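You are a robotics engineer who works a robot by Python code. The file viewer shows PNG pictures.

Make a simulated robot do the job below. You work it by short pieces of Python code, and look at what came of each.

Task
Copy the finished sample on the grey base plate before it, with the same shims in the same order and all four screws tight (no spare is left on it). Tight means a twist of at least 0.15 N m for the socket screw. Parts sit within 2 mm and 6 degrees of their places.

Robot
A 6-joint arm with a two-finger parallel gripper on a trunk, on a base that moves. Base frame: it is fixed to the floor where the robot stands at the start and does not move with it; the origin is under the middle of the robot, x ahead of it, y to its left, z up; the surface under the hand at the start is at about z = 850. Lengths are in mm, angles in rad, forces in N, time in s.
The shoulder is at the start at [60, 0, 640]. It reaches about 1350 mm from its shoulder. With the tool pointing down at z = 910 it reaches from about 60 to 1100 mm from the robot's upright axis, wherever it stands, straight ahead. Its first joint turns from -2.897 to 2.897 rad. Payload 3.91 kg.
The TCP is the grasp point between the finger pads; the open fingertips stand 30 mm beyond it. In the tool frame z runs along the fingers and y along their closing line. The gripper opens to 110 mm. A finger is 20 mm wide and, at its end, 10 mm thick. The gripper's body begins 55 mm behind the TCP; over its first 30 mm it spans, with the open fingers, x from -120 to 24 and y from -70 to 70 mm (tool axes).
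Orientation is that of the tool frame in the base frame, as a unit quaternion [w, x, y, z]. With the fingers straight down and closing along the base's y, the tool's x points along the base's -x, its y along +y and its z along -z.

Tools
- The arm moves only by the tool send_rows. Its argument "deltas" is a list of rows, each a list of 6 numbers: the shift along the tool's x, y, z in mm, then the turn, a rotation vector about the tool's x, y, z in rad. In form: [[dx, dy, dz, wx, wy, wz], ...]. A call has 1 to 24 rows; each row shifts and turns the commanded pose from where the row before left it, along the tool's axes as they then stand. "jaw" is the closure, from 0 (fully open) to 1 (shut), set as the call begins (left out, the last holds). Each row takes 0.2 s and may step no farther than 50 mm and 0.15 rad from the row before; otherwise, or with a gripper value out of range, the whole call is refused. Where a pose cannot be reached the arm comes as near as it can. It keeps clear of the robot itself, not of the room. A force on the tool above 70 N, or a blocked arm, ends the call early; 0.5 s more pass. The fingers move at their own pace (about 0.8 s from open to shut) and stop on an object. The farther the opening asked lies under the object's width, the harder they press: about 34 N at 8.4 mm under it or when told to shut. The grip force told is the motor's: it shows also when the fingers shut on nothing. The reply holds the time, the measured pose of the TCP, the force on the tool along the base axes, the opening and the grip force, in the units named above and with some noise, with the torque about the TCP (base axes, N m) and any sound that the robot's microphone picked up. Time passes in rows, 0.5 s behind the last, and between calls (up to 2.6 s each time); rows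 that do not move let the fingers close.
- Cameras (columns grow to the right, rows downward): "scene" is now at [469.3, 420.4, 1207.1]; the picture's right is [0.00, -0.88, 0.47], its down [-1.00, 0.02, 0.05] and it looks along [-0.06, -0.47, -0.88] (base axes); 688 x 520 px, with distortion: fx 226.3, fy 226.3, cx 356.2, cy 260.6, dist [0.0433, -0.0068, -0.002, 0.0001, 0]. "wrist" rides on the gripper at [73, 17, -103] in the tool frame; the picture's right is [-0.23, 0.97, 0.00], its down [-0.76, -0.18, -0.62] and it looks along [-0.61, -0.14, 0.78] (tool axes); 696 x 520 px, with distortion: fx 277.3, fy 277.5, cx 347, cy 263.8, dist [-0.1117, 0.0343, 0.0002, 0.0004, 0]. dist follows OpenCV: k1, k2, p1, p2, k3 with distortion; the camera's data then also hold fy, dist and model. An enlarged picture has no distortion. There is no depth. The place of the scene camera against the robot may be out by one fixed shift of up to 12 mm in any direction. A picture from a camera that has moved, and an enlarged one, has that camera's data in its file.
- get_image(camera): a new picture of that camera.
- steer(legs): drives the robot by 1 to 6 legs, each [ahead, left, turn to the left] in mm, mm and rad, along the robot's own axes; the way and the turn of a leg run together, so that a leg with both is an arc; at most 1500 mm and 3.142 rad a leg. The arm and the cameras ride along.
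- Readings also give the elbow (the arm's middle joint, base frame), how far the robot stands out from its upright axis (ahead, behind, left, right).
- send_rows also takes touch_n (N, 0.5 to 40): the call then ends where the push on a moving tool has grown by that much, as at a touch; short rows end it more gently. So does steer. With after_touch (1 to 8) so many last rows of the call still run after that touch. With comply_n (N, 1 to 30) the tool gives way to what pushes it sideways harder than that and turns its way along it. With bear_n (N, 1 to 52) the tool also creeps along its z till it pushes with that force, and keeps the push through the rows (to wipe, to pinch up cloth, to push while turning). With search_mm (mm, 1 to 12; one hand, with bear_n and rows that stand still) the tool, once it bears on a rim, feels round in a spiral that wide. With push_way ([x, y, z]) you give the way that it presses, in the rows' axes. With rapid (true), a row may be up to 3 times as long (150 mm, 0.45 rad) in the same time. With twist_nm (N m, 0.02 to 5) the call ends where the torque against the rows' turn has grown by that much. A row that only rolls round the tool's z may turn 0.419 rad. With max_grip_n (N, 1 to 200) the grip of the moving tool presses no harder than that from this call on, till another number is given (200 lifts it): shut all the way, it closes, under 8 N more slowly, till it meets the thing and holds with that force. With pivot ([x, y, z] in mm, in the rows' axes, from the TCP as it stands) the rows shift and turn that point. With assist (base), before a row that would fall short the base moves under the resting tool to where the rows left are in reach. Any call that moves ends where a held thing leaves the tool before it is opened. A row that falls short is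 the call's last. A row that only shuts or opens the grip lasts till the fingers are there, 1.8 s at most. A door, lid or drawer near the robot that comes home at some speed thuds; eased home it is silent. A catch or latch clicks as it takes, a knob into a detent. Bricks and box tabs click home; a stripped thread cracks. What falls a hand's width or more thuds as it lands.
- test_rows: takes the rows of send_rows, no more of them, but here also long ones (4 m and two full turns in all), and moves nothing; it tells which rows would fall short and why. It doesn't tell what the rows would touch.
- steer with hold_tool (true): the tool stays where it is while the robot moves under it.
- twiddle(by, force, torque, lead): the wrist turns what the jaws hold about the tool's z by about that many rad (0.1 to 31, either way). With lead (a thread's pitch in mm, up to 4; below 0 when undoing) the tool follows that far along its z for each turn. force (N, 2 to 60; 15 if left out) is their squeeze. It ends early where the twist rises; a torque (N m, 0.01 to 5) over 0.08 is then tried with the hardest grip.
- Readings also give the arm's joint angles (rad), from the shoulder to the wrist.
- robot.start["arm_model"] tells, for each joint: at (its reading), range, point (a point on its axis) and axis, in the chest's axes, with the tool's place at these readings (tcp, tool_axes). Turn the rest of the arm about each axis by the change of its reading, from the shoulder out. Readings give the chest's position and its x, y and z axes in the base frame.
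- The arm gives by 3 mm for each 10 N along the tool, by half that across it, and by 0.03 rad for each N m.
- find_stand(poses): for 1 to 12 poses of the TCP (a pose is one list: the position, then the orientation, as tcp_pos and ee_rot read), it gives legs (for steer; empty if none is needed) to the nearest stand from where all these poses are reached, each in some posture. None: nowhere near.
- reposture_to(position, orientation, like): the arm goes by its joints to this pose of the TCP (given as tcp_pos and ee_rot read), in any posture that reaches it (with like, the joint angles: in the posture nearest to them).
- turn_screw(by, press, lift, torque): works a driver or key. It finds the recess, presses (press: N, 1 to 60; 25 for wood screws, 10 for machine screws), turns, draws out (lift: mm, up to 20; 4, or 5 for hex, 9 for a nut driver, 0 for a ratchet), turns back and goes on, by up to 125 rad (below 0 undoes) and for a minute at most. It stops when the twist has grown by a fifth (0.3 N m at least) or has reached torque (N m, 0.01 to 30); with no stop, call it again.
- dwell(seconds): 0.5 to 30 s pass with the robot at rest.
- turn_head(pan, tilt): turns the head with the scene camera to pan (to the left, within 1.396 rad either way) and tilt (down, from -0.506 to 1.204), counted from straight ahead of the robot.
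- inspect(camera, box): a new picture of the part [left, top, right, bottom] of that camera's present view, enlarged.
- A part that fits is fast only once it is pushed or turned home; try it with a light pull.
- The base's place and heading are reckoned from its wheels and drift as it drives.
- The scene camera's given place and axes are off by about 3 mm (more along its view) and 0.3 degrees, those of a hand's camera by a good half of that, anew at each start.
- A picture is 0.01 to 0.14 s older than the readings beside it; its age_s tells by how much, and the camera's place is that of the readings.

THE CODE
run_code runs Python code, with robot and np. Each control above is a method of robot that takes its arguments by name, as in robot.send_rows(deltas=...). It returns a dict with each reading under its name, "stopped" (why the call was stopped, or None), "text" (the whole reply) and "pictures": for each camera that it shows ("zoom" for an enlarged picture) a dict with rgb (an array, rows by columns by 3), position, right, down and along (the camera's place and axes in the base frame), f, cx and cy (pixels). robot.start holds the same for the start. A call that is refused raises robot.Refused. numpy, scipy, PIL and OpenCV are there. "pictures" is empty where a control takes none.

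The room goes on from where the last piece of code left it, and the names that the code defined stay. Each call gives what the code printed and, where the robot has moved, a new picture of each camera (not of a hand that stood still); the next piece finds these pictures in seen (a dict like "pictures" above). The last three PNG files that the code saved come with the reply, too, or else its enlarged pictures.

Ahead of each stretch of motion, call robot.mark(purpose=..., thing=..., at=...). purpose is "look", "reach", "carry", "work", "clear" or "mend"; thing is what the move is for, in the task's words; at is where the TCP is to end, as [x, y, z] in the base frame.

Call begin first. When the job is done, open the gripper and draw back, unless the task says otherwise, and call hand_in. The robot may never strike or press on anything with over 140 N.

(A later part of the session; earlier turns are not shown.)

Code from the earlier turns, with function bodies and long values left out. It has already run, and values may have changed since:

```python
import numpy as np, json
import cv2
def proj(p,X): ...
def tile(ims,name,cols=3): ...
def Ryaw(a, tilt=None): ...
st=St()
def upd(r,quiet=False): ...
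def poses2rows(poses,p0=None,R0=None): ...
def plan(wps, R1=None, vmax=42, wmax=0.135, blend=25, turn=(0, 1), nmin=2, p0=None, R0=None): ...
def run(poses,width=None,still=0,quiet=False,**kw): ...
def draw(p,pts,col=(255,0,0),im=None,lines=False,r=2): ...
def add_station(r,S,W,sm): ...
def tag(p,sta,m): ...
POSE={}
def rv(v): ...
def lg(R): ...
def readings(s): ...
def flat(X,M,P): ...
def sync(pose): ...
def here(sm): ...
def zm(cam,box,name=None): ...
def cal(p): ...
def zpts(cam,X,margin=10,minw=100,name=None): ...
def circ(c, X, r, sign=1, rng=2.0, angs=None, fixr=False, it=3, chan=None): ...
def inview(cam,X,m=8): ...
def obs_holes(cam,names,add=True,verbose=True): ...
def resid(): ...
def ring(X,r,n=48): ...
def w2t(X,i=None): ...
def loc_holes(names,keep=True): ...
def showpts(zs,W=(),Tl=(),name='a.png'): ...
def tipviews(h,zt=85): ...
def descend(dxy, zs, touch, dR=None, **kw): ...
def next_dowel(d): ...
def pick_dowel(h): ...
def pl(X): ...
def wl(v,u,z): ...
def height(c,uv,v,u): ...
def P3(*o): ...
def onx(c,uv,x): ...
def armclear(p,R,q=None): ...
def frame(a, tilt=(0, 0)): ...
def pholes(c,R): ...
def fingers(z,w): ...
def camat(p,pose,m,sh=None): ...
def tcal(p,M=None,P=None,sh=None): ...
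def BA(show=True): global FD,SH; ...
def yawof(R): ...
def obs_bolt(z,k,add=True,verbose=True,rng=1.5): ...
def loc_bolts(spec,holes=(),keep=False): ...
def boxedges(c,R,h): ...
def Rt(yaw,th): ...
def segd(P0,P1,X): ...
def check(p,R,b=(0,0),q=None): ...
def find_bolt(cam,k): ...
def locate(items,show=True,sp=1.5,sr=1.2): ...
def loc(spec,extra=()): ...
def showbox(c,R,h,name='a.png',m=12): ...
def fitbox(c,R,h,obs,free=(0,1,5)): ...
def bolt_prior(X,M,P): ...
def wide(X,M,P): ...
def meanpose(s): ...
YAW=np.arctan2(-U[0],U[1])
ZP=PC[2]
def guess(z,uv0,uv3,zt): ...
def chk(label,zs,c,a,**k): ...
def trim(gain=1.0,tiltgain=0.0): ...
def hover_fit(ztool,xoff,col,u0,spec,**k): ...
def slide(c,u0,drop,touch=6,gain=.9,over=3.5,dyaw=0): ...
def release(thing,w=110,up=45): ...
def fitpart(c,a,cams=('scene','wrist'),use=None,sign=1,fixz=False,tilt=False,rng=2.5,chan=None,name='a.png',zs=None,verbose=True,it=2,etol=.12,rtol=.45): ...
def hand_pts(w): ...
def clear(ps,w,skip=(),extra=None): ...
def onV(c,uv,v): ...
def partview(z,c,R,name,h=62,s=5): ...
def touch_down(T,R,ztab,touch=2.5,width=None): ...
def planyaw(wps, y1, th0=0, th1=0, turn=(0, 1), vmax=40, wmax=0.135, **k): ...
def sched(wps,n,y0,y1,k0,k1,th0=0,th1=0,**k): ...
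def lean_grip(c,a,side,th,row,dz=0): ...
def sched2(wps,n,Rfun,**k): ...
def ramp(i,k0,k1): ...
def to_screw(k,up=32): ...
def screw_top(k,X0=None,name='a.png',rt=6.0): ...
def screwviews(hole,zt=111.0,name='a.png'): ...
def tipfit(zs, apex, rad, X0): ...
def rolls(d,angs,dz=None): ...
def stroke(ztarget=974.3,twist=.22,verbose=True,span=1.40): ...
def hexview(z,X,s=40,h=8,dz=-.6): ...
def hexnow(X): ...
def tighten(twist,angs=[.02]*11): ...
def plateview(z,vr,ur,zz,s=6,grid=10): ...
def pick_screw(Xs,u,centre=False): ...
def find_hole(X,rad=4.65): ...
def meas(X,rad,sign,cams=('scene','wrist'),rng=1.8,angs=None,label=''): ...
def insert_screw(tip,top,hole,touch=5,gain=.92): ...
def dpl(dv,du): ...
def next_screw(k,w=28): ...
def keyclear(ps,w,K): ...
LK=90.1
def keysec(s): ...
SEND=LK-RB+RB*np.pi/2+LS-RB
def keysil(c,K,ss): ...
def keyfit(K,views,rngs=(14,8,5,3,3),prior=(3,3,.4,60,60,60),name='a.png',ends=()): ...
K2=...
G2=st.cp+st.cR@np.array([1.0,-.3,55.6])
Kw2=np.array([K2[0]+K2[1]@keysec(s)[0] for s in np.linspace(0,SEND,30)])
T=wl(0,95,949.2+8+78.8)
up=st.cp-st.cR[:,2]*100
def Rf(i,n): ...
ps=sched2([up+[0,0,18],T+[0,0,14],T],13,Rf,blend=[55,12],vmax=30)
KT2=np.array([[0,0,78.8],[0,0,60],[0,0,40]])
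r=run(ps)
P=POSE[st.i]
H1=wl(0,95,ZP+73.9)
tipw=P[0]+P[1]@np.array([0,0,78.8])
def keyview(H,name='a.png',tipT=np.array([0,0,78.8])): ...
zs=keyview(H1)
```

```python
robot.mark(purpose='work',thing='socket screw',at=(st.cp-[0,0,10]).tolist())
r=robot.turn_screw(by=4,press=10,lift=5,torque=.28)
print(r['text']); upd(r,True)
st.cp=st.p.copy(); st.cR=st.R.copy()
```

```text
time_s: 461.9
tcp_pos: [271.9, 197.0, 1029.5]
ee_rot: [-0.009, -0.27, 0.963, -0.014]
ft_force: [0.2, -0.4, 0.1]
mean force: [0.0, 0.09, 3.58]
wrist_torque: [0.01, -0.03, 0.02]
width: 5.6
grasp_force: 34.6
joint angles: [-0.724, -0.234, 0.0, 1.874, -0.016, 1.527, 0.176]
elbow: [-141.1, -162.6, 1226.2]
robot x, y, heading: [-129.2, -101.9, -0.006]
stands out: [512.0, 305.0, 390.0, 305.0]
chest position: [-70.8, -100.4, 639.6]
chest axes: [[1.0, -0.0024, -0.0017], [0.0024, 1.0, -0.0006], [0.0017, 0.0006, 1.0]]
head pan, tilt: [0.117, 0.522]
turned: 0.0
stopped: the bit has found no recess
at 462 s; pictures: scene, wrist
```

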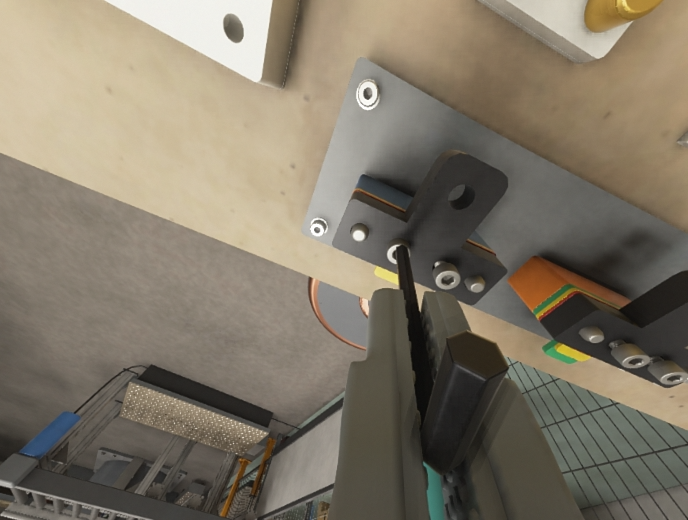

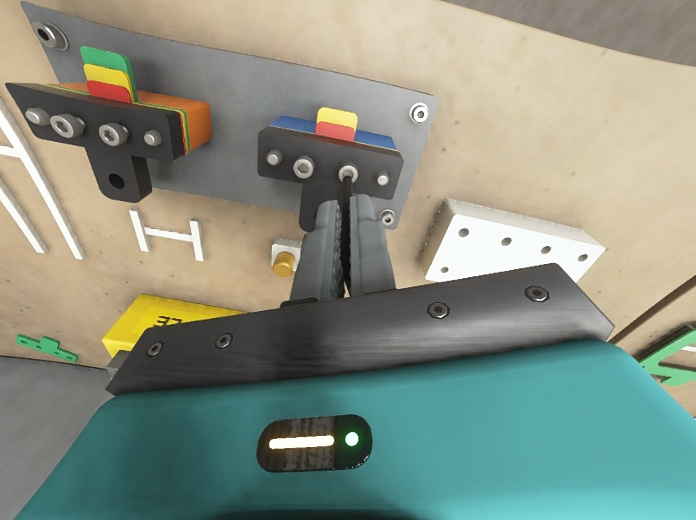

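```python
here('s1')
loc([('wrist','bl'),('wrist','fl'),('scene','bl'),('scene','fl')])
zs=keyview(H1); P=POSE[st.i]; print('tool z',P[1][:,2],'yaw-YAW',yawof(P[1])-YAW)
zz=[zm('scene',[370,225,430,285]),zm('wrist',[318,150,378,200])]
tile([z['rgb'] for z in zz],'b.png',2)
```

```text
station 75 [ 271.72  196.46 1029.21] off cmd [-0.18 -0.54 -0.29] [0.72 1.39 0.57]
   wrist bl [0.19 0.72] 2.95 0.03 
   wrist fl [-0.03  0.78] 2.97 0.02 
   scene bl [0.01 0.59] 2.98 0.01 
   scene fl [-0.35  0.67] 2.96 0.02 
located [ 271.79  195.87 1028.7 ] vs readings [ 0.08 -0.59 -0.51 -0.11 -0.1   1.05] off cmd [-0.11 -1.13 -0.8 ] [0.61 1.29 1.62] n 4 rms 0.23
tip - head (V,U,z) [3.36 0.32 0.53]
tool z [-0.01 -0.03 -1.  ] yaw-YAW 0.41695135616067425
at 462 s; pictures: a.png, b.png
```

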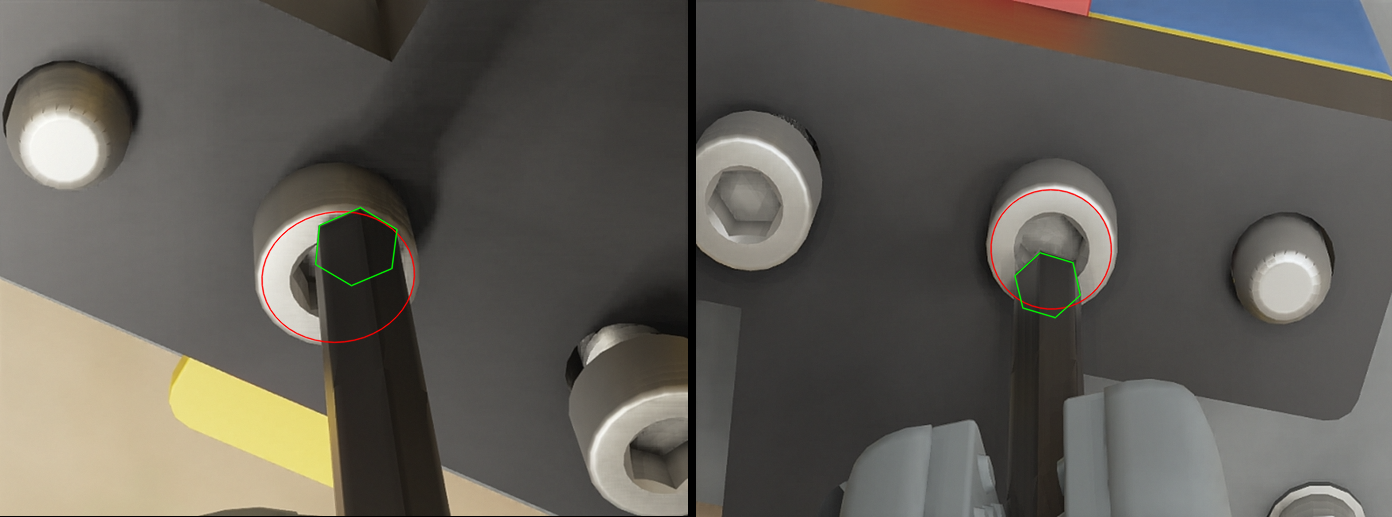

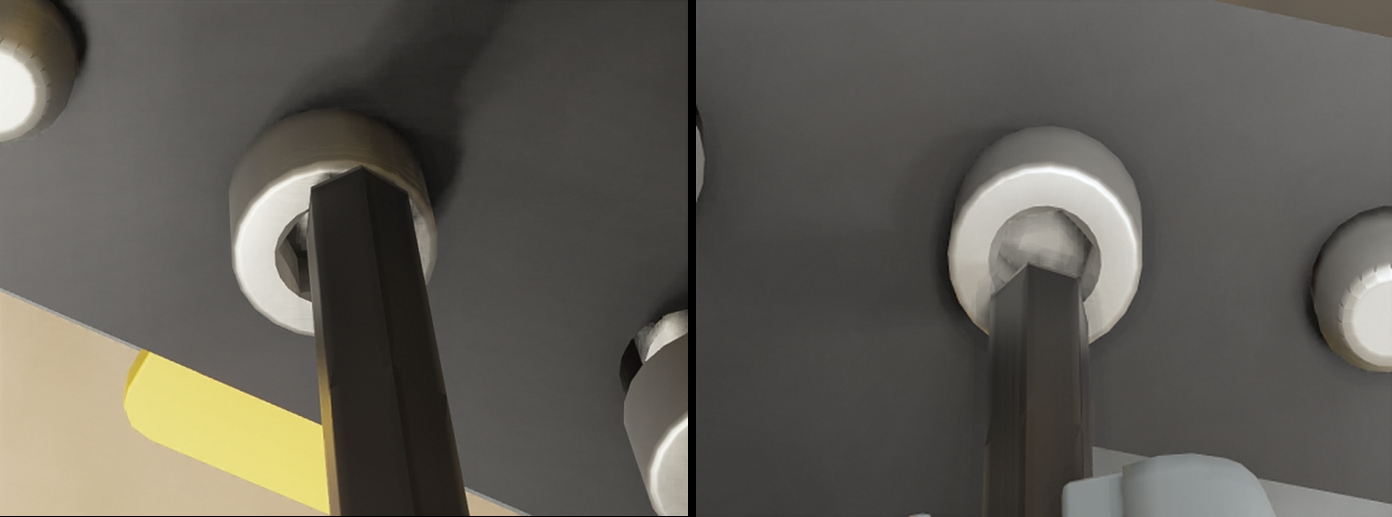

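```python
def sockview(H,name='a.png',dz=-.7):
    ims=[]
    for c in('scene','wrist'):
        z=zpts(c,[H],15); cc=cal(z); s=45; n=int(7*s); g=(np.arange(-n,n)+.5)/s
        Vv,Uu=np.meshgrid(-g,-g,indexing='ij'); X=H+[0,0,dz]+Vv[...,None]*np.r_[dpl(1,0),0]+Uu[...,None]*np.r_[dpl(0,1),0]
        uv=proj(cc,X.reshape(-1,3)).astype(np.float32); im=cv2.remap(z['rgb'],uv[:,0].reshape(2*n,2*n),uv[:,1].reshape(2*n,2*n),cv2.INTER_CUBIC)
        im=(255*(im/255.)**.7).astype(np.uint8)
        for a in range(0,360,10):
            d=np.array([-np.sin(np.radians(a)),-np.cos(np.radians(a))]); r0=4.2 if a%30 else 3.9
            cv2.line(im,tuple((n+d*r0*s).astype(int)),tuple((n+d*4.7*s).astype(int)),(255,0,0),1,cv2.LINE_AA)
            if a%30==0: cv2.putText(im,str(a),tuple((n+d*5.3*s+[-14,5]).astype(int)),0,.5,(255,0,0),1,cv2.LINE_AA)
        cv2.circle(im,(n,n),2,(255,0,0),-1); ims.append(im)
    tile(ims,name,2)
sockview(H1); H2=wl(.05,64.9,ZP+78.4); sockview(H2,'b.png')
```

```text
at 462 s; pictures: a.png, b.png
```

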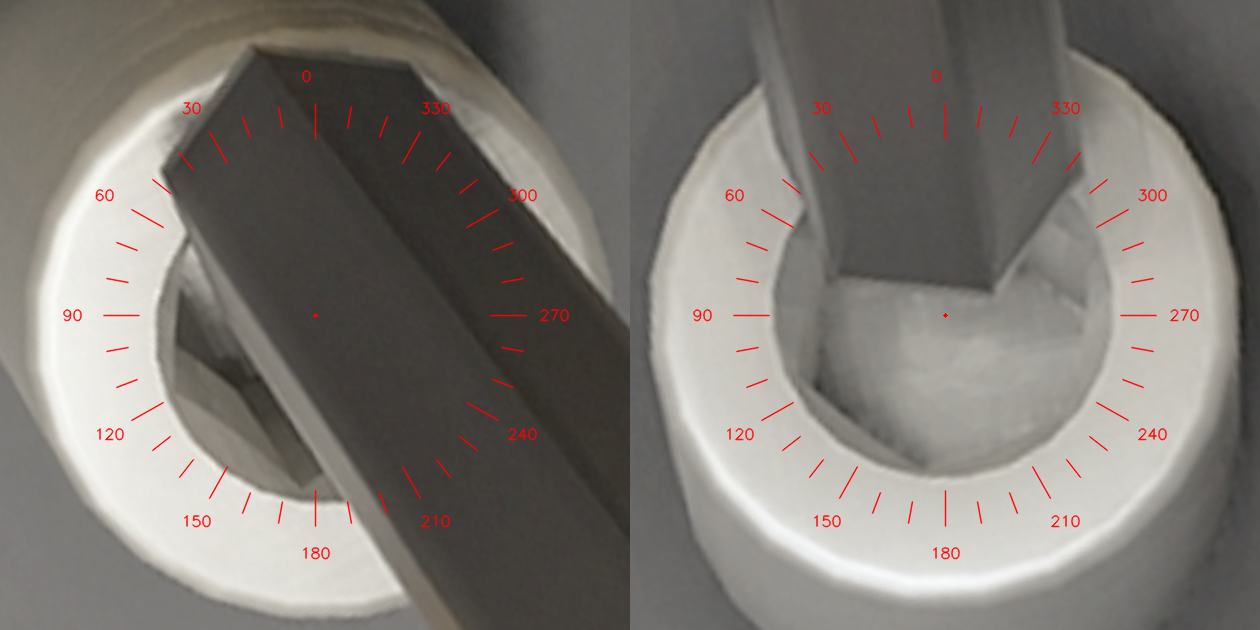

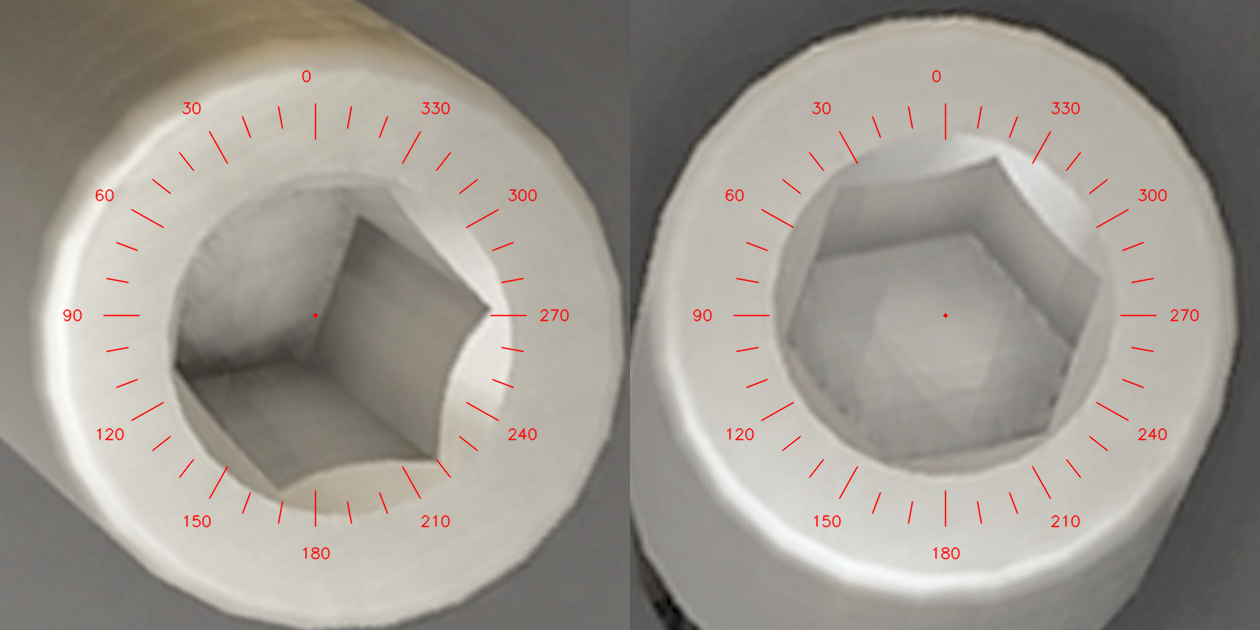

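```python
TIP=np.array([0,0,78.8])
def tipw(): P=POSE[st.i]; return P[0]+P[1]@TIP
def tippose(X,R): return (X-R@TIP,R)
def sock(H,name='a.png'):
    # socket centre as each camera sees it, against the key's tip
    zs=keyview(H,name); o=[]
    for z in zs:
        c=cal(z); cp_=np.array(c['position']); a0=np.arctan2(*(cp_-H)[1::-1]); angs=a0+np.linspace(-1.9,1.9,40)
        Y,r_,e=circ(c,H,3.78,0,.9,angs=angs,fixr=True); o.append(Y); print('  mouth',pl(Y)[:2],'e %.2f'%e)
    return zs,o
off=st.cp-POSE[st.i][0]
R1=Ryaw(YAW+.934); t0=st.cp+st.cR@TIP; t1=H1+np.r_[off[:2]*.5,0]
R0=st.cR.copy(); w=lg(R1@R0.T)
ps=[tippose(t0+(t1-t0)*f*np.array([1,1,0])+[0,0,dz],rv(w*g)@R0) for f,g,dz in ((.1,.12,3),(.4,.38,5),(.7,.64,6),(1,.9,6),(1,1,4.5),(1,1,2.5))]
robot.mark(purpose='mend',thing='hex key',at=(H1+[0,0,75]).tolist())
r=run(ps); here('s1'); loc([('wrist','bl'),('wrist','fl'),('scene','bl'),('scene','fl')])
zs,o=sock(H1); print(pl(tipw()),yawof(POSE[st.i][1])-YAW)
```

```text
t 463.5 p [ 267.8  193.1 1031.4] err [ 0.11 -0.11 -0.64] rerr(mrad) [ 0.71  2.74 -2.32] F [-0.3, 0.1, -0.7] T [0.02, -0.03, 0.02] w 5.6 g 34.6 stop None
    ["joints allow a turn about the tool's z of: [3.316, -2.618]"]
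station 76 [ 267.97  192.23 1030.97] off cmd [ 0.28 -0.98 -1.07] [ 1.77  4.28 -3.01]
   wrist bl [0.43 2.83] 1.65 0.15 REJ
   wrist fl [-0.17  0.44] 2.95 0.02 
   scene bl [-0.18  0.45] 2.98 0.02 
   scene fl [-0.18  0.4 ] 2.95 0.02 
located [ 268.11  191.81 1030.94] vs readings [ 0.15 -0.42 -0.03 -0.03 -0.08 -0.36] off cmd [ 0.42 -1.4  -1.11] [ 1.74  4.2  -3.37] n 3 rms 0.1
tip - head (V,U,z) [ 0.05 -0.72  2.73]
  mouth [ 0.07 94.95] e 0.02
  mouth [ 0.   94.96] e 0.02
[ 0.05 94.28 76.63] 0.9306265367748369
at 463 s; pictures: scene, wrist, a.png
```

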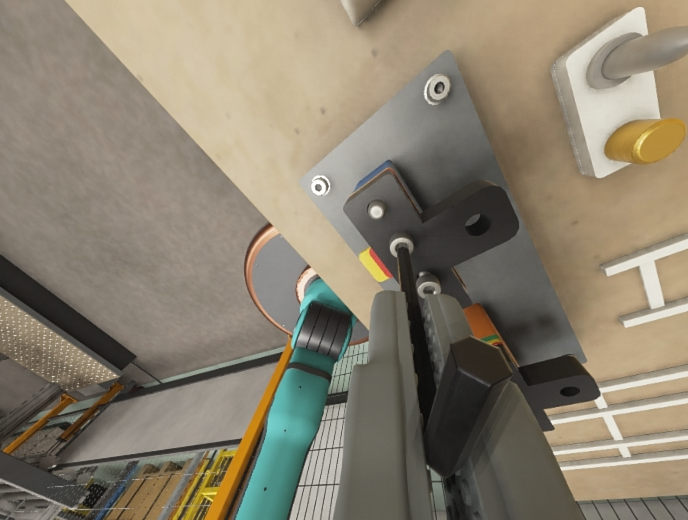

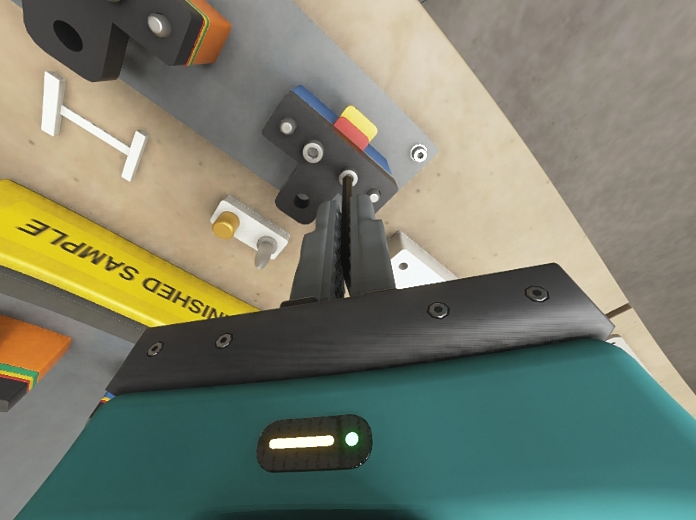

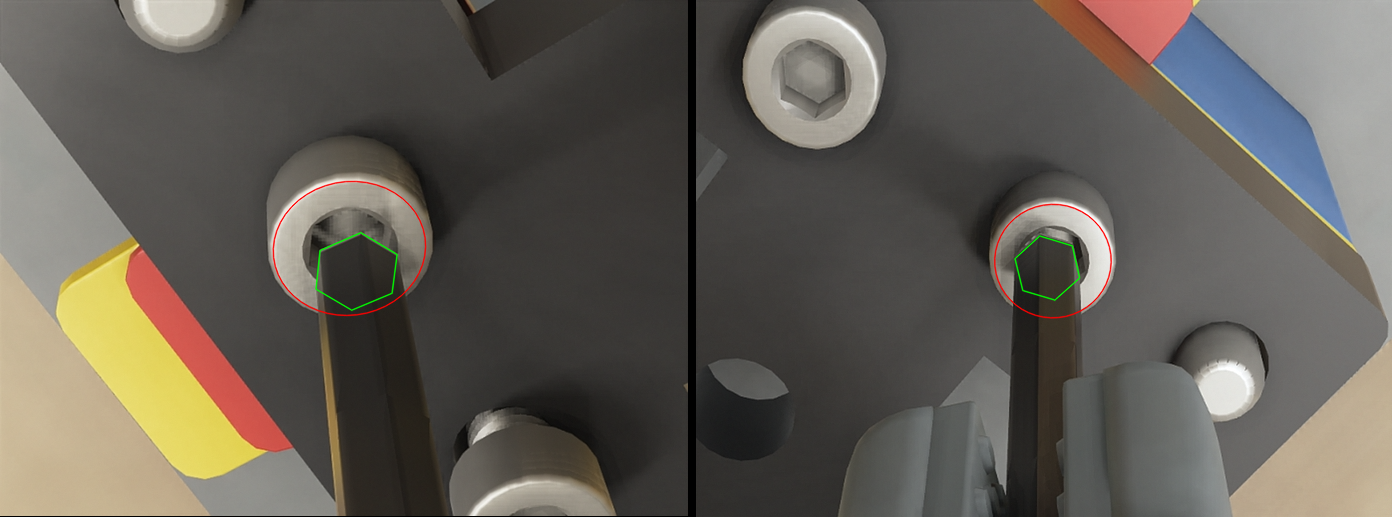

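```python
robot.mark(purpose='work',thing='socket screw',at=(H1+[0,0,75]).tolist())
r=descend(dpl(0,.55),[.7,1.7,2.7,3.7,5,6.5,8,9.5,11],6)
here('s1'); loc([('wrist','fl'),('scene','bl'),('scene','fl')])
zs=keyview(H1)
```

```text
t 466.0 p [ 267.   194.5 1022.6] err [-0.62  0.74  1.56] rerr(mrad) [-1.72 -1.02  4.88] F [1.2, -0.5, 0.3] T [-0.04, -0.11, 0.03] w 5.6 g 33.5 stop stopped in row 9: the force on the tool changed by as much as was asked; the commanded pose now lies on the row's line, as far along as the tool got
    ["joints allow a turn about the tool's z of: [3.316, -2.618]", "stopped in row 9: the force on the tool changed by as much as was asked; the commanded pose now lies on the row's line, as far along as the tool got"]
station 77 [ 267.71  193.77 1023.28] off cmd [0.09 0.01 0.68] [-0.88  0.94  4.63]
   wrist fl [-0.01  0.78] 2.96 0.02 
   scene bl [-0.08  0.98] 2.97 0.02 
   scene fl [0.14 0.91] 2.95 0.02 
located [ 267.68  192.84 1023.6 ] vs readings [-0.04 -0.93  0.33 -0.03  0.03 -0.81] off cmd [ 0.06 -0.92  1.  ] [-0.9   0.97  3.81] n 3 rms 0.17
tip - head (V,U,z) [-0.02  0.12 -4.61]
at 466 s; pictures: scene, wrist, a.png
```

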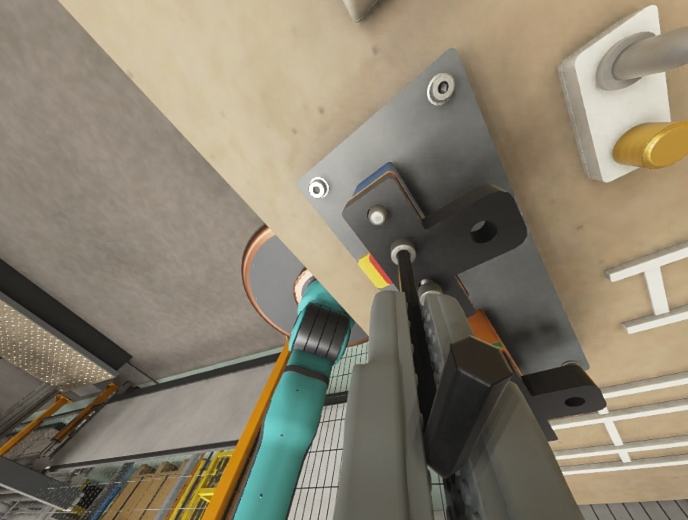

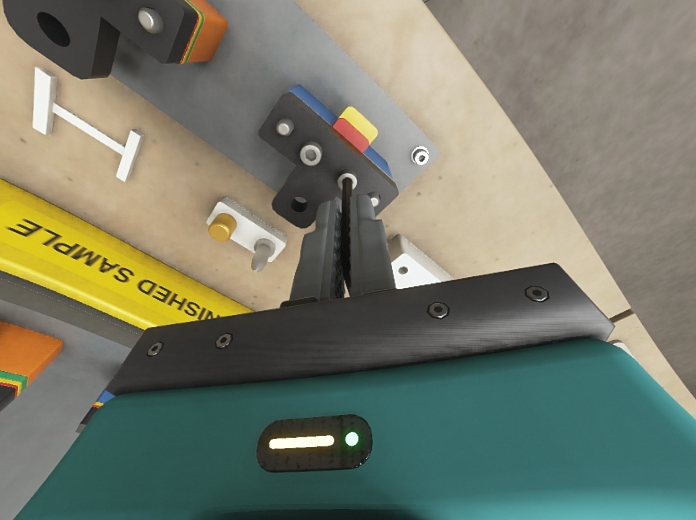

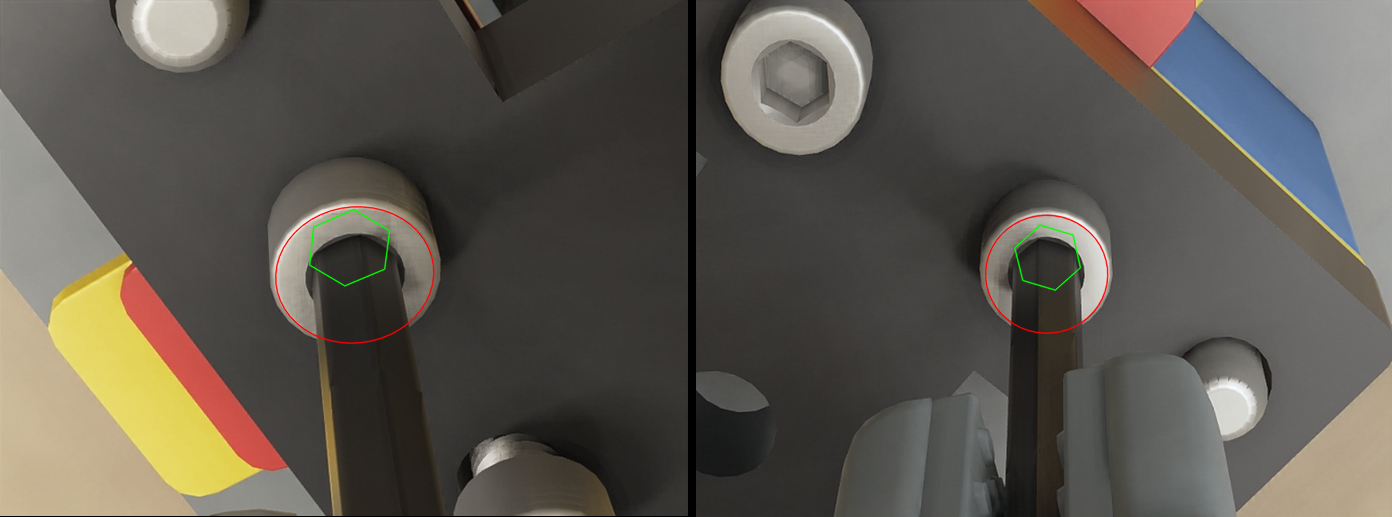

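```python
def twist(angs,tw,press=.8,lead=1.25,**kw):
    p0=st.cp.copy(); R0=st.cR.copy(); y0=yawof(st.R); ps=[]; a=0
    for k,d in enumerate(angs):
        a+=d; ps.append((p0-[0,0,press+a*lead/(2*np.pi)],R0@rv([0,0,a])))
    q0=st.q[-1]; r=run(ps,twist_nm=tw,**kw); done=st.q[-1]-q0
    if r['stopped']: st.cR=Ryaw(yawof(st.R)); st.cp=np.r_[p0[:2],st.p[2]]
    print('rolled',done); return r
r=twist([.04]*20,.28)
```

```text
t 467.6 p [ 267.8  193.6 1024.5] err [ 0.18 -0.16  2.86] rerr(mrad) [  1.75   2.29 636.58] F [-1.1, 1.1, 0.0] T [0.05, 0.01, 0.09] w 5.7 g 33.8 stop stopped in row 6: the torque grew by the amount asked; the commanded pose is now the measured one
    ["joints allow a turn about the tool's z of: [3.142, -2.793]", 'stopped in row 6: the torque grew by the amount asked; the commanded pose is now the measured one']
rolled 0.16499999999999998
at 468 s; pictures: scene, wrist
```

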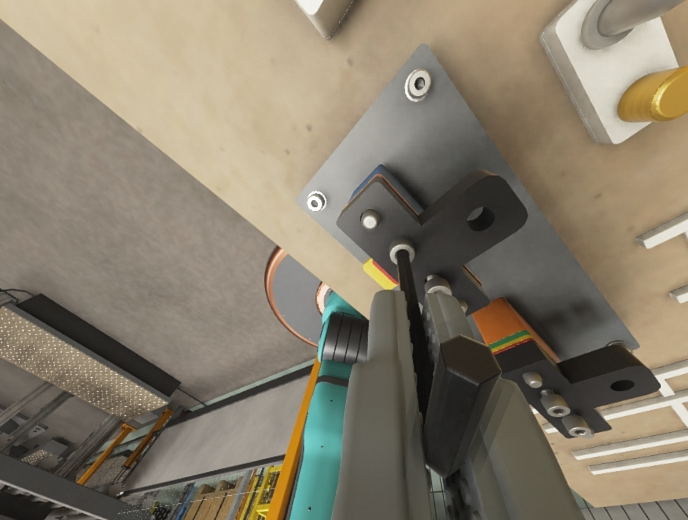

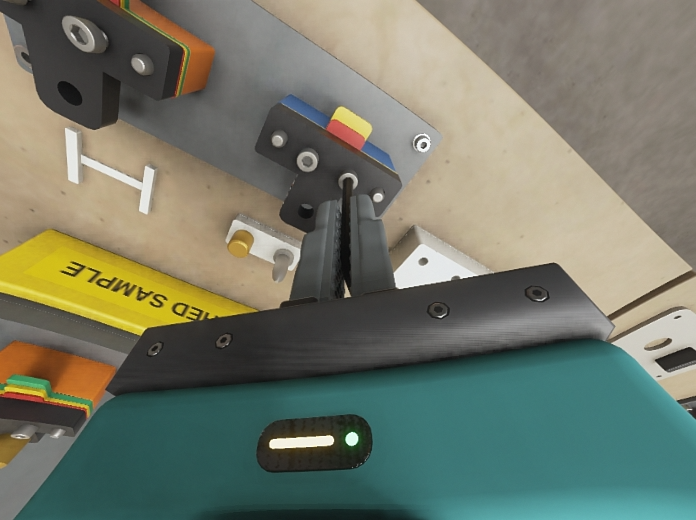

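```python
r=run(rolls(1,[.02,.02]),still=2)
```

```text
t 468.5 p [ 267.8  193.6 1024.5] err [ 0.18 -0.16  0.  ] rerr(mrad) [0.   0.   8.71] F [-2.3, 0.8, 1.6] T [-0.02, -0.08, 0.33] w 5.8 g 34.2 stop None
    ['mean force: [-2.82, 0.95, 0.45]', "joints allow a turn about the tool's z of: [3.142, -2.793]"]
at 469 s; pictures: scene, wrist
```

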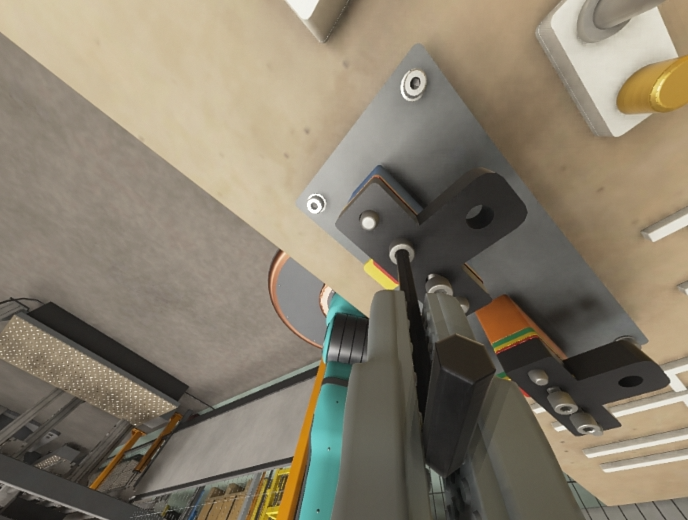

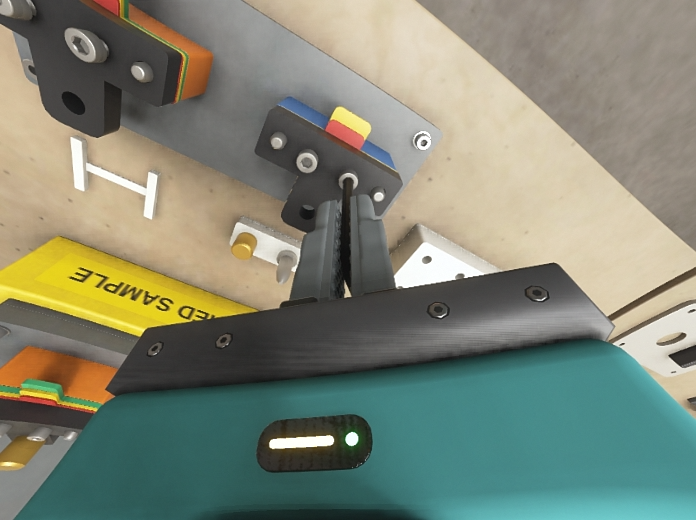

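```python
print([j['range'] for j in robot.start['arm_model']['joints']] if 'joints' in robot.start['arm_model'] else robot.start['arm_model'])
def unwrap_yaw(R):  # yaw as the wrist has it
    y=yawof(R); az=-st.q[0]; return y+2*np.pi*round((az-st.q[-1]-y)/(2*np.pi))
def hop(H,y1,unload=.07,over=3.0,top=None,off=np.zeros(2)):
    # out of a socket, over to head H, turning on the way
    y0=unwrap_yaw(st.cR)+unload; t0=st.cp+st.cR@TIP; top=(H[2]+8) if top is None else top
    ps=[tippose(t0,Ryaw(y0)),tippose(t0+[0,0,3],Ryaw(y0)),tippose(t0+[0,0,9],Ryaw(y0))]
    T=np.r_[H[:2]+off,top]; L=np.linalg.norm(T[:2]-t0[:2]); n=max(4,int(np.ceil(abs(y1-y0)/.36+.8)),int(np.ceil(L/30+.8)))
    v=np.ones(n); v[0]=v[-1]=.6; w=np.cumsum(v)/v.sum(); v[0]=.15; wx=np.cumsum(v)/v.sum()
    for a,b in zip(w,wx): ps.append(tippose(np.r_[t0[:2]+(T[:2]-t0[:2])*b,top],Ryaw(y0+(y1-y0)*a)))
    ps+=[tippose(np.r_[T[:2],H[2]+(top-H[2]+over)/2],Ryaw(y1)),tippose(np.r_[T[:2],H[2]+over],Ryaw(y1))]
    return ps
PH2=np.radians(-20.3); y1=YAW+PH2+3*np.pi/3
ps=hop(H2,y1,top=H2[2]+9,over=3.8,off=np.array([-.2,1.0])); print(np.round(poses2rows(ps),2))
robot.mark(purpose='carry',thing='hex key',at=(H2+[0,0,75]).tolist())
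r=run(ps,rapid=True); here('s1'); loc([('wrist','bl'),('wrist','fl'),('scene','bl'),('scene','fl')])
zs,o=sock(H2); print(pl(tipw()),unwrap_yaw(POSE[st.i][1])-y1)
```

```text
{'at': [-0.99606, -0.03508, 0.0, 1.43047, 0.00105, 1.74323, 0.99484], 'range': [[-2.86234, 2.86234], [-1.46608, 2.05949], [0.0, 0.0], [0.03491, 2.56563], [-2.86234, 2.86234], [-2.00713, 2.00713], [-3.00197, 3.00197]], 'point': [[-1.0, -0.8, -149.4], [-1.3, -1.0, 0.6], [-5.0, -6.5, 178.4], [11.4, 19.4, 594.8], [100.6, 157.2, 671.2], [299.6, 464.7, 737.1], [299.8, 465.0, 667.1]], 'axis': [[0.002, 0.0015, -1.0], [-0.8393, 0.5436, -0.0008], [0.0, 0.0, 0.0], [-0.8393, 0.5436, -0.0008], [0.5349, 0.8262, 0.1769], [-0.8394, 0.5435, 0.0002], [0.0027, 0.0046, -1.0]], 'slides': [False, False, False, False, False, False, False], 'tcp': [300.2, 465.6, 532.1], 'tool_axes': [[-1.0, -0.0014, -0.0027], [-0.0014, 1.0, 0.0046], [0.0027, 0.0046, -1.0]]}
[[ 0.    0.    0.    0.    0.   -0.07]
 [ 0.    0.   -3.    0.    0.    0.  ]
 [ 0.    0.   -6.    0.    0.    0.  ]
 [ 0.57 -0.55 -8.21  0.    0.   -0.19]
 [ 4.41 -2.85  0.    0.    0.   -0.32]
 [ 5.08 -1.31  0.    0.    0.   -0.32]
 [ 5.24  0.35  0.    0.    0.   -0.32]
 [ 4.86  1.99  0.    0.    0.   -0.32]
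 [ 3.99  3.42  0.    0.    0.   -0.32]
 [ 1.62  2.7   0.    0.    0.   -0.19]
 [ 0.    0.    2.6   0.    0.    0.  ]
 [ 0.    0.    2.6   0.    0.    0.  ]]
t 471.5 p [ 271.   162.4 1035.2] err [-0.44 -1.42 -1.31] rerr(mrad) [ 1.32 -6.19  4.19] F [0.1, -0.1, 0.8] T [0.05, -0.01, 0.0] w 5.7 g 33.9 stop None
    ["joints allow a turn about the tool's z of: [5.236, -0.698]"]
station 78 [ 271.19  162.62 1034.99] off cmd [-0.25 -1.2  -1.52] [ 1.05 -4.17  4.24]
   wrist bl [-0.33  1.08] 2.95 0.02 
   wrist fl [-0.24  1.05] 2.93 0.02 
   scene bl [-0.66  1.08] 2.90 0.07 
   scene fl [-0.31  1.13] 2.96 0.02 
located [ 271.38  161.35 1035.37] vs readings [ 0.2  -1.27  0.38  0.03 -0.65 -0.5 ] off cmd [-0.05 -2.47 -1.14] [ 1.07 -4.83  3.75] n 4 rms 0.54
tip - head (V,U,z) [-0.05 -1.39  2.66]
  mouth [ 0.21 65.04] e 0.00
  mouth [-0.26 65.08] e 0.08
[-0.   63.51 81.06] 0.0037539350955060335
at 471 s; pictures: scene, wrist, a.png
```

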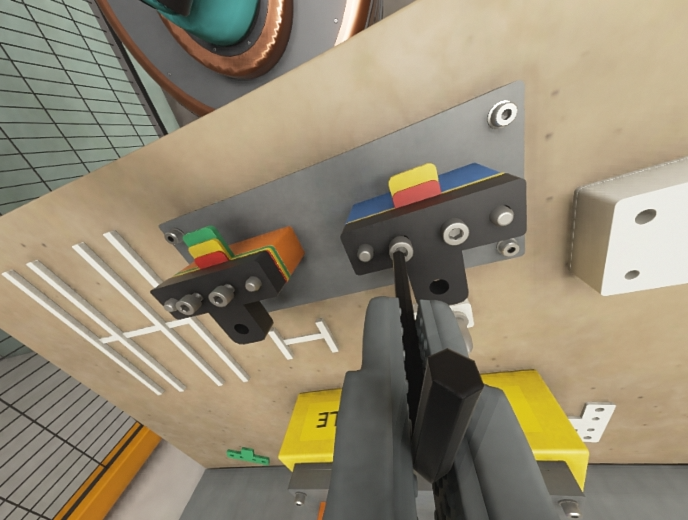

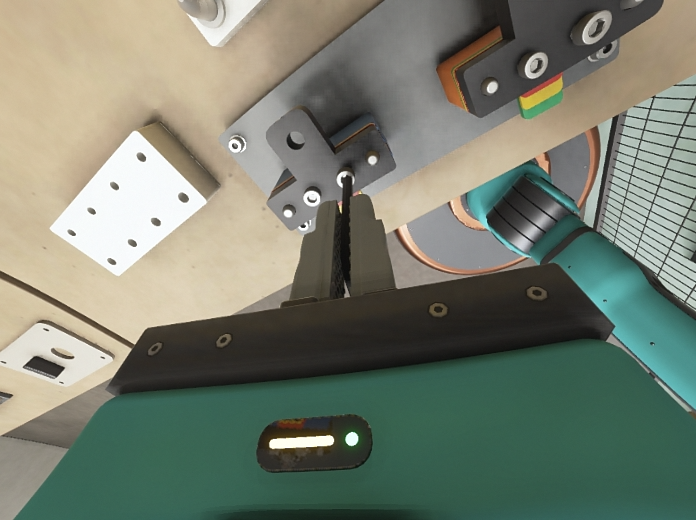

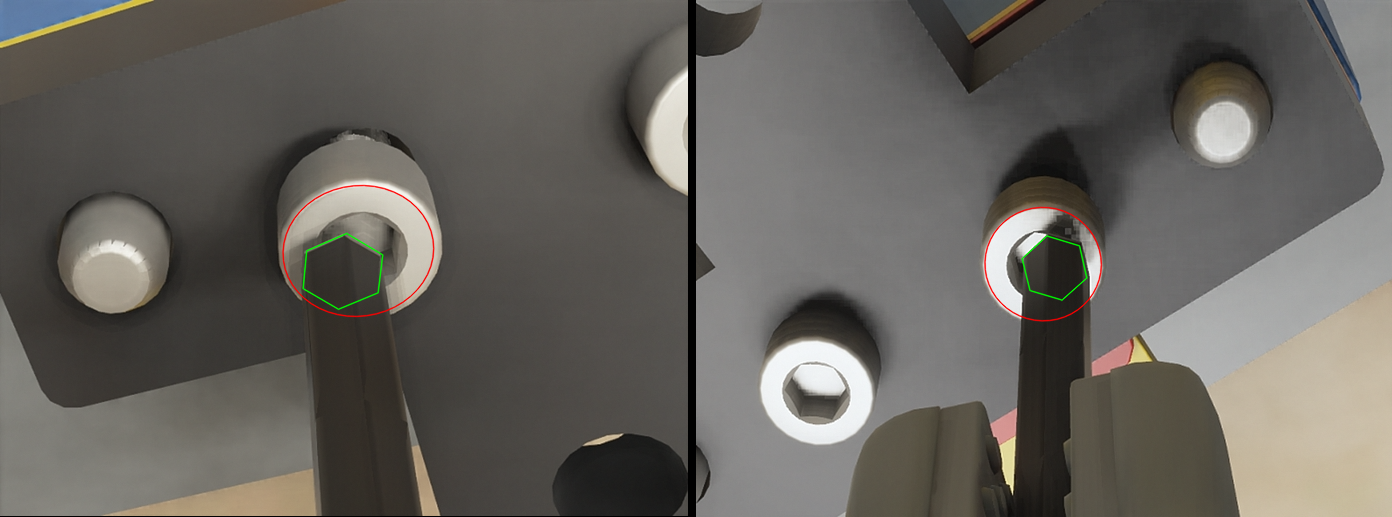

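```python
H2=wl(0,65.05,ZP+78.05)
robot.mark(purpose='work',thing='socket screw',at=(H2+[0,0,70]).tolist())
r=descend(dpl(0,1.25),[.7,1.7,2.7,3.7,5,6.5,8,9.5,11],6)
here('s1'); loc([('wrist','bl'),('wrist','fl'),('scene','fl')])
zs=keyview(H2)
```

```text
t 474.0 p [ 270.7  162.9 1028.7] err [-0.57 -2.16  3.19] rerr(mrad) [ 1.77 -2.21  4.19] F [-0.2, -0.8, -0.3] T [-0.05, -0.04, 0.02] w 5.6 g 34.0 stop stopped in row 9: the force on the tool changed by as much as was asked; the commanded pose now lies on the row's line, as far along as the tool got
    ["joints allow a turn about the tool's z of: [5.236, -0.698]", "stopped in row 9: the force on the tool changed by as much as was asked; the commanded pose now lies on the row's line, as far along as the tool got"]
station 79 [ 270.8   164.36 1028.11] off cmd [-0.47 -0.7  -0.59] [-0.36 -3.61  3.63]
   wrist bl [-0.6   1.05] 2.94 0.02 
   wrist fl [-0.71  1.08] 2.94 0.01 
   scene fl [-0.59  1.14] 2.97 0.02 
located [ 271.44  163.38 1027.9 ] vs readings [ 0.64 -0.98 -0.2  -0.15 -0.18  0.77] off cmd [ 0.17 -1.67 -0.8 ] [-0.51 -3.79  4.4 ] n 3 rms 0.25
tip - head (V,U,z) [ 0.22  0.36 -4.46]
at 474 s; pictures: scene, wrist, a.png
```

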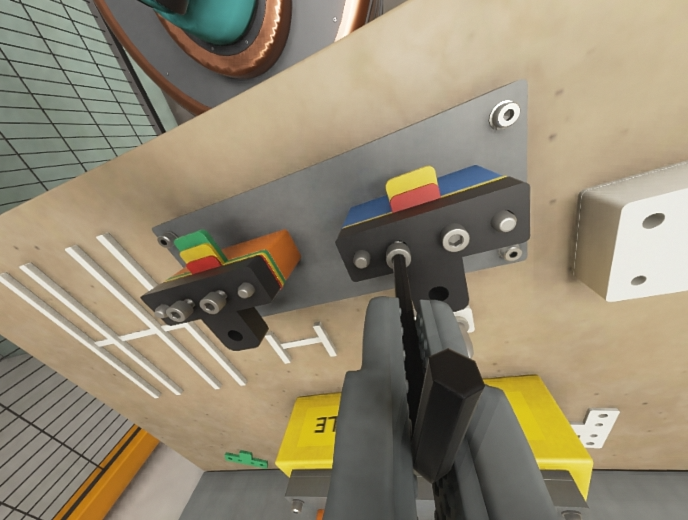

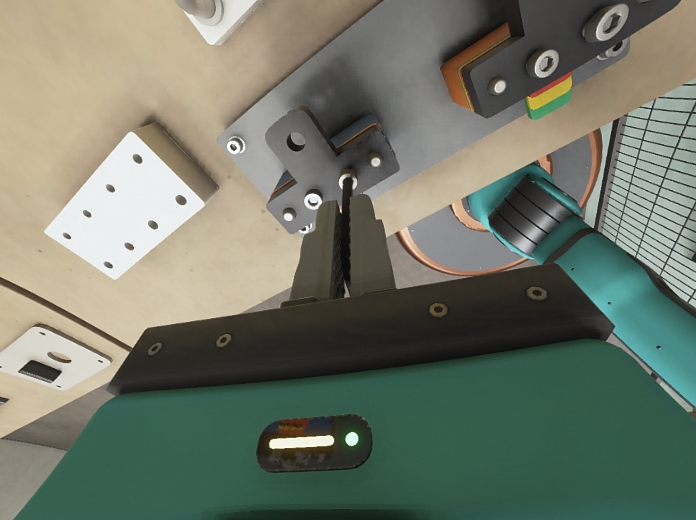

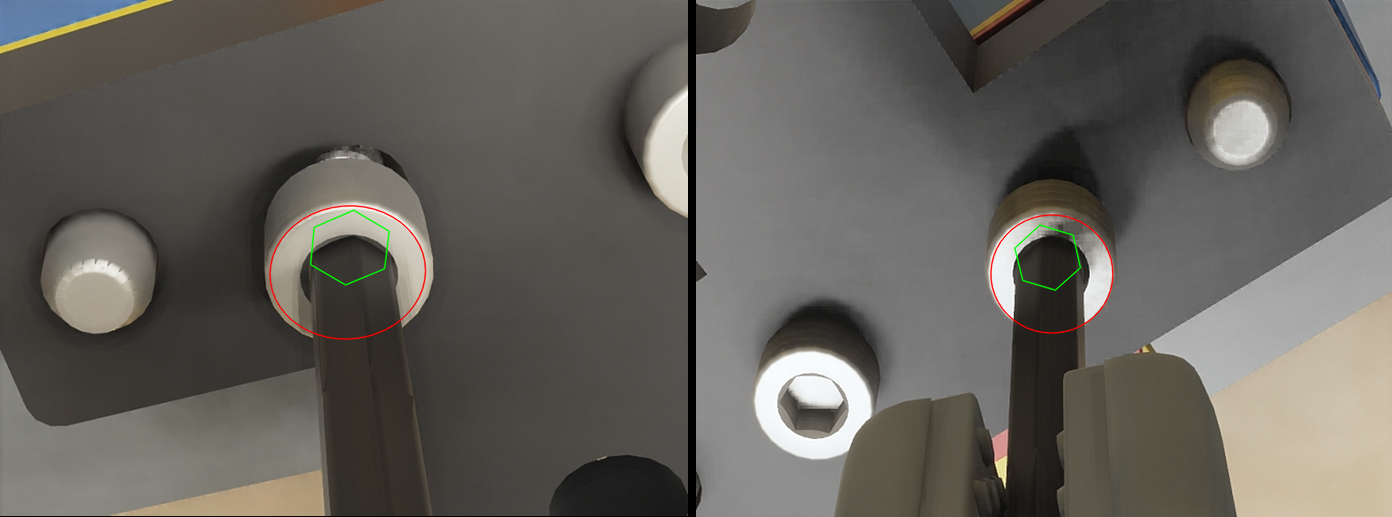

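```python
def spin(total,tw=.2,step=.41):
    n=int(np.ceil(total/step+.6)); v=np.ones(n); v[0]=v[-1]=.7; angs=v/v.sum()*total
    p=st.cp-[0,0,.7]; R=st.cR.copy(); ps=[(p,R)]
    for a in angs: R=R@rv([0,0,a]); ps.append((p,R))
    r=run(ps,twist_nm=tw)
    if r['stopped']: st.cR=Ryaw(yawof(st.R)); st.cp=np.r_[p[:2],st.p[2]]
    return r
def rewind(back=5*np.pi/3+.045,up=9.5,down=2.5):
    p=st.cp.copy(); R=st.cR@rv([0,0,-.045]); ps=[(p+[0,0,1.5],R),(p+[0,0,6],R),(p+[0,0,up],R)]; total=back-.045
    n=int(np.ceil(total/.415+.6)); v=np.ones(n); v[0]=v[-1]=.7
    for a in v/v.sum()*total: R=R@rv([0,0,-a]); ps.append((p+[0,0,up],R))
    ps.append((p+[0,0,up-down],R)); return run(ps)
print(st.q)
r=spin(2.68-st.q[-1]); print(st.q); TURNED=2.68-(-2.24)
assert not r['stopped']
r=rewind(); here('s1'); loc([('wrist','bl'),('wrist','fl'),('scene','fl')])
H2=wl(0,65.05,ZP+77.1); zs,o=sock(H2); sockview(H2,'b.png'); print(pl(tipw()),np.degrees(yawof(POSE[st.i][1])-YAW)%60)
```

```text
[-0.66 -0.28  0.    1.91 -0.    1.5  -2.26]
t 477.2 p [ 271.2  164.  1026.8] err [-0.07 -1.06 -1.2 ] rerr(mrad) [-7.21  0.21 -1.35] F [-0.2, -4.0, -0.4] T [-0.23, 0.02, 0.04] w 5.6 g 33.7 stop None
    ["joints allow a turn about the tool's z of: [0.175, -5.585]"]
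[-0.67 -0.28  0.    1.91 -0.01  1.51  2.69]
t 481.2 p [ 271.5  165.5 1034.2] err [ 0.23  0.44 -0.8 ] rerr(mrad) [ 4.11 -1.76 -0.25] F [0.6, 0.2, 0.2] T [0.02, 0.02, 0.0] w 5.6 g 34.4 stop None
    ["joints allow a turn about the tool's z of: [5.585, -0.349]"]
station 80 [ 270.86  165.34 1033.33] off cmd [-0.42  0.28 -1.67] [ 2.54 -2.56  0.18]
   wrist bl [-1.03  1.29] 2.95 0.02 
   wrist fl [2.46 1.78] 3.30 0.21 REJ
   scene fl [-0.99  1.46] 2.97 0.01 
located [ 271.9   164.15 1032.98] vs readings [ 1.05 -1.19 -0.34 -0.18 -0.22  1.  ] off cmd [ 0.63 -0.91 -2.02] [ 2.36 -2.77  1.18] n 2 rms 0.12
tip - head (V,U,z) [0.73 1.29 1.57]
  mouth [ 0.34 65.34] e 0.02
  mouth [-0.12 65.35] e 0.14
[ 0.73 66.34 78.67] 59.19063438177412
at 481 s; pictures: scene, wrist, a.png, b.png
```

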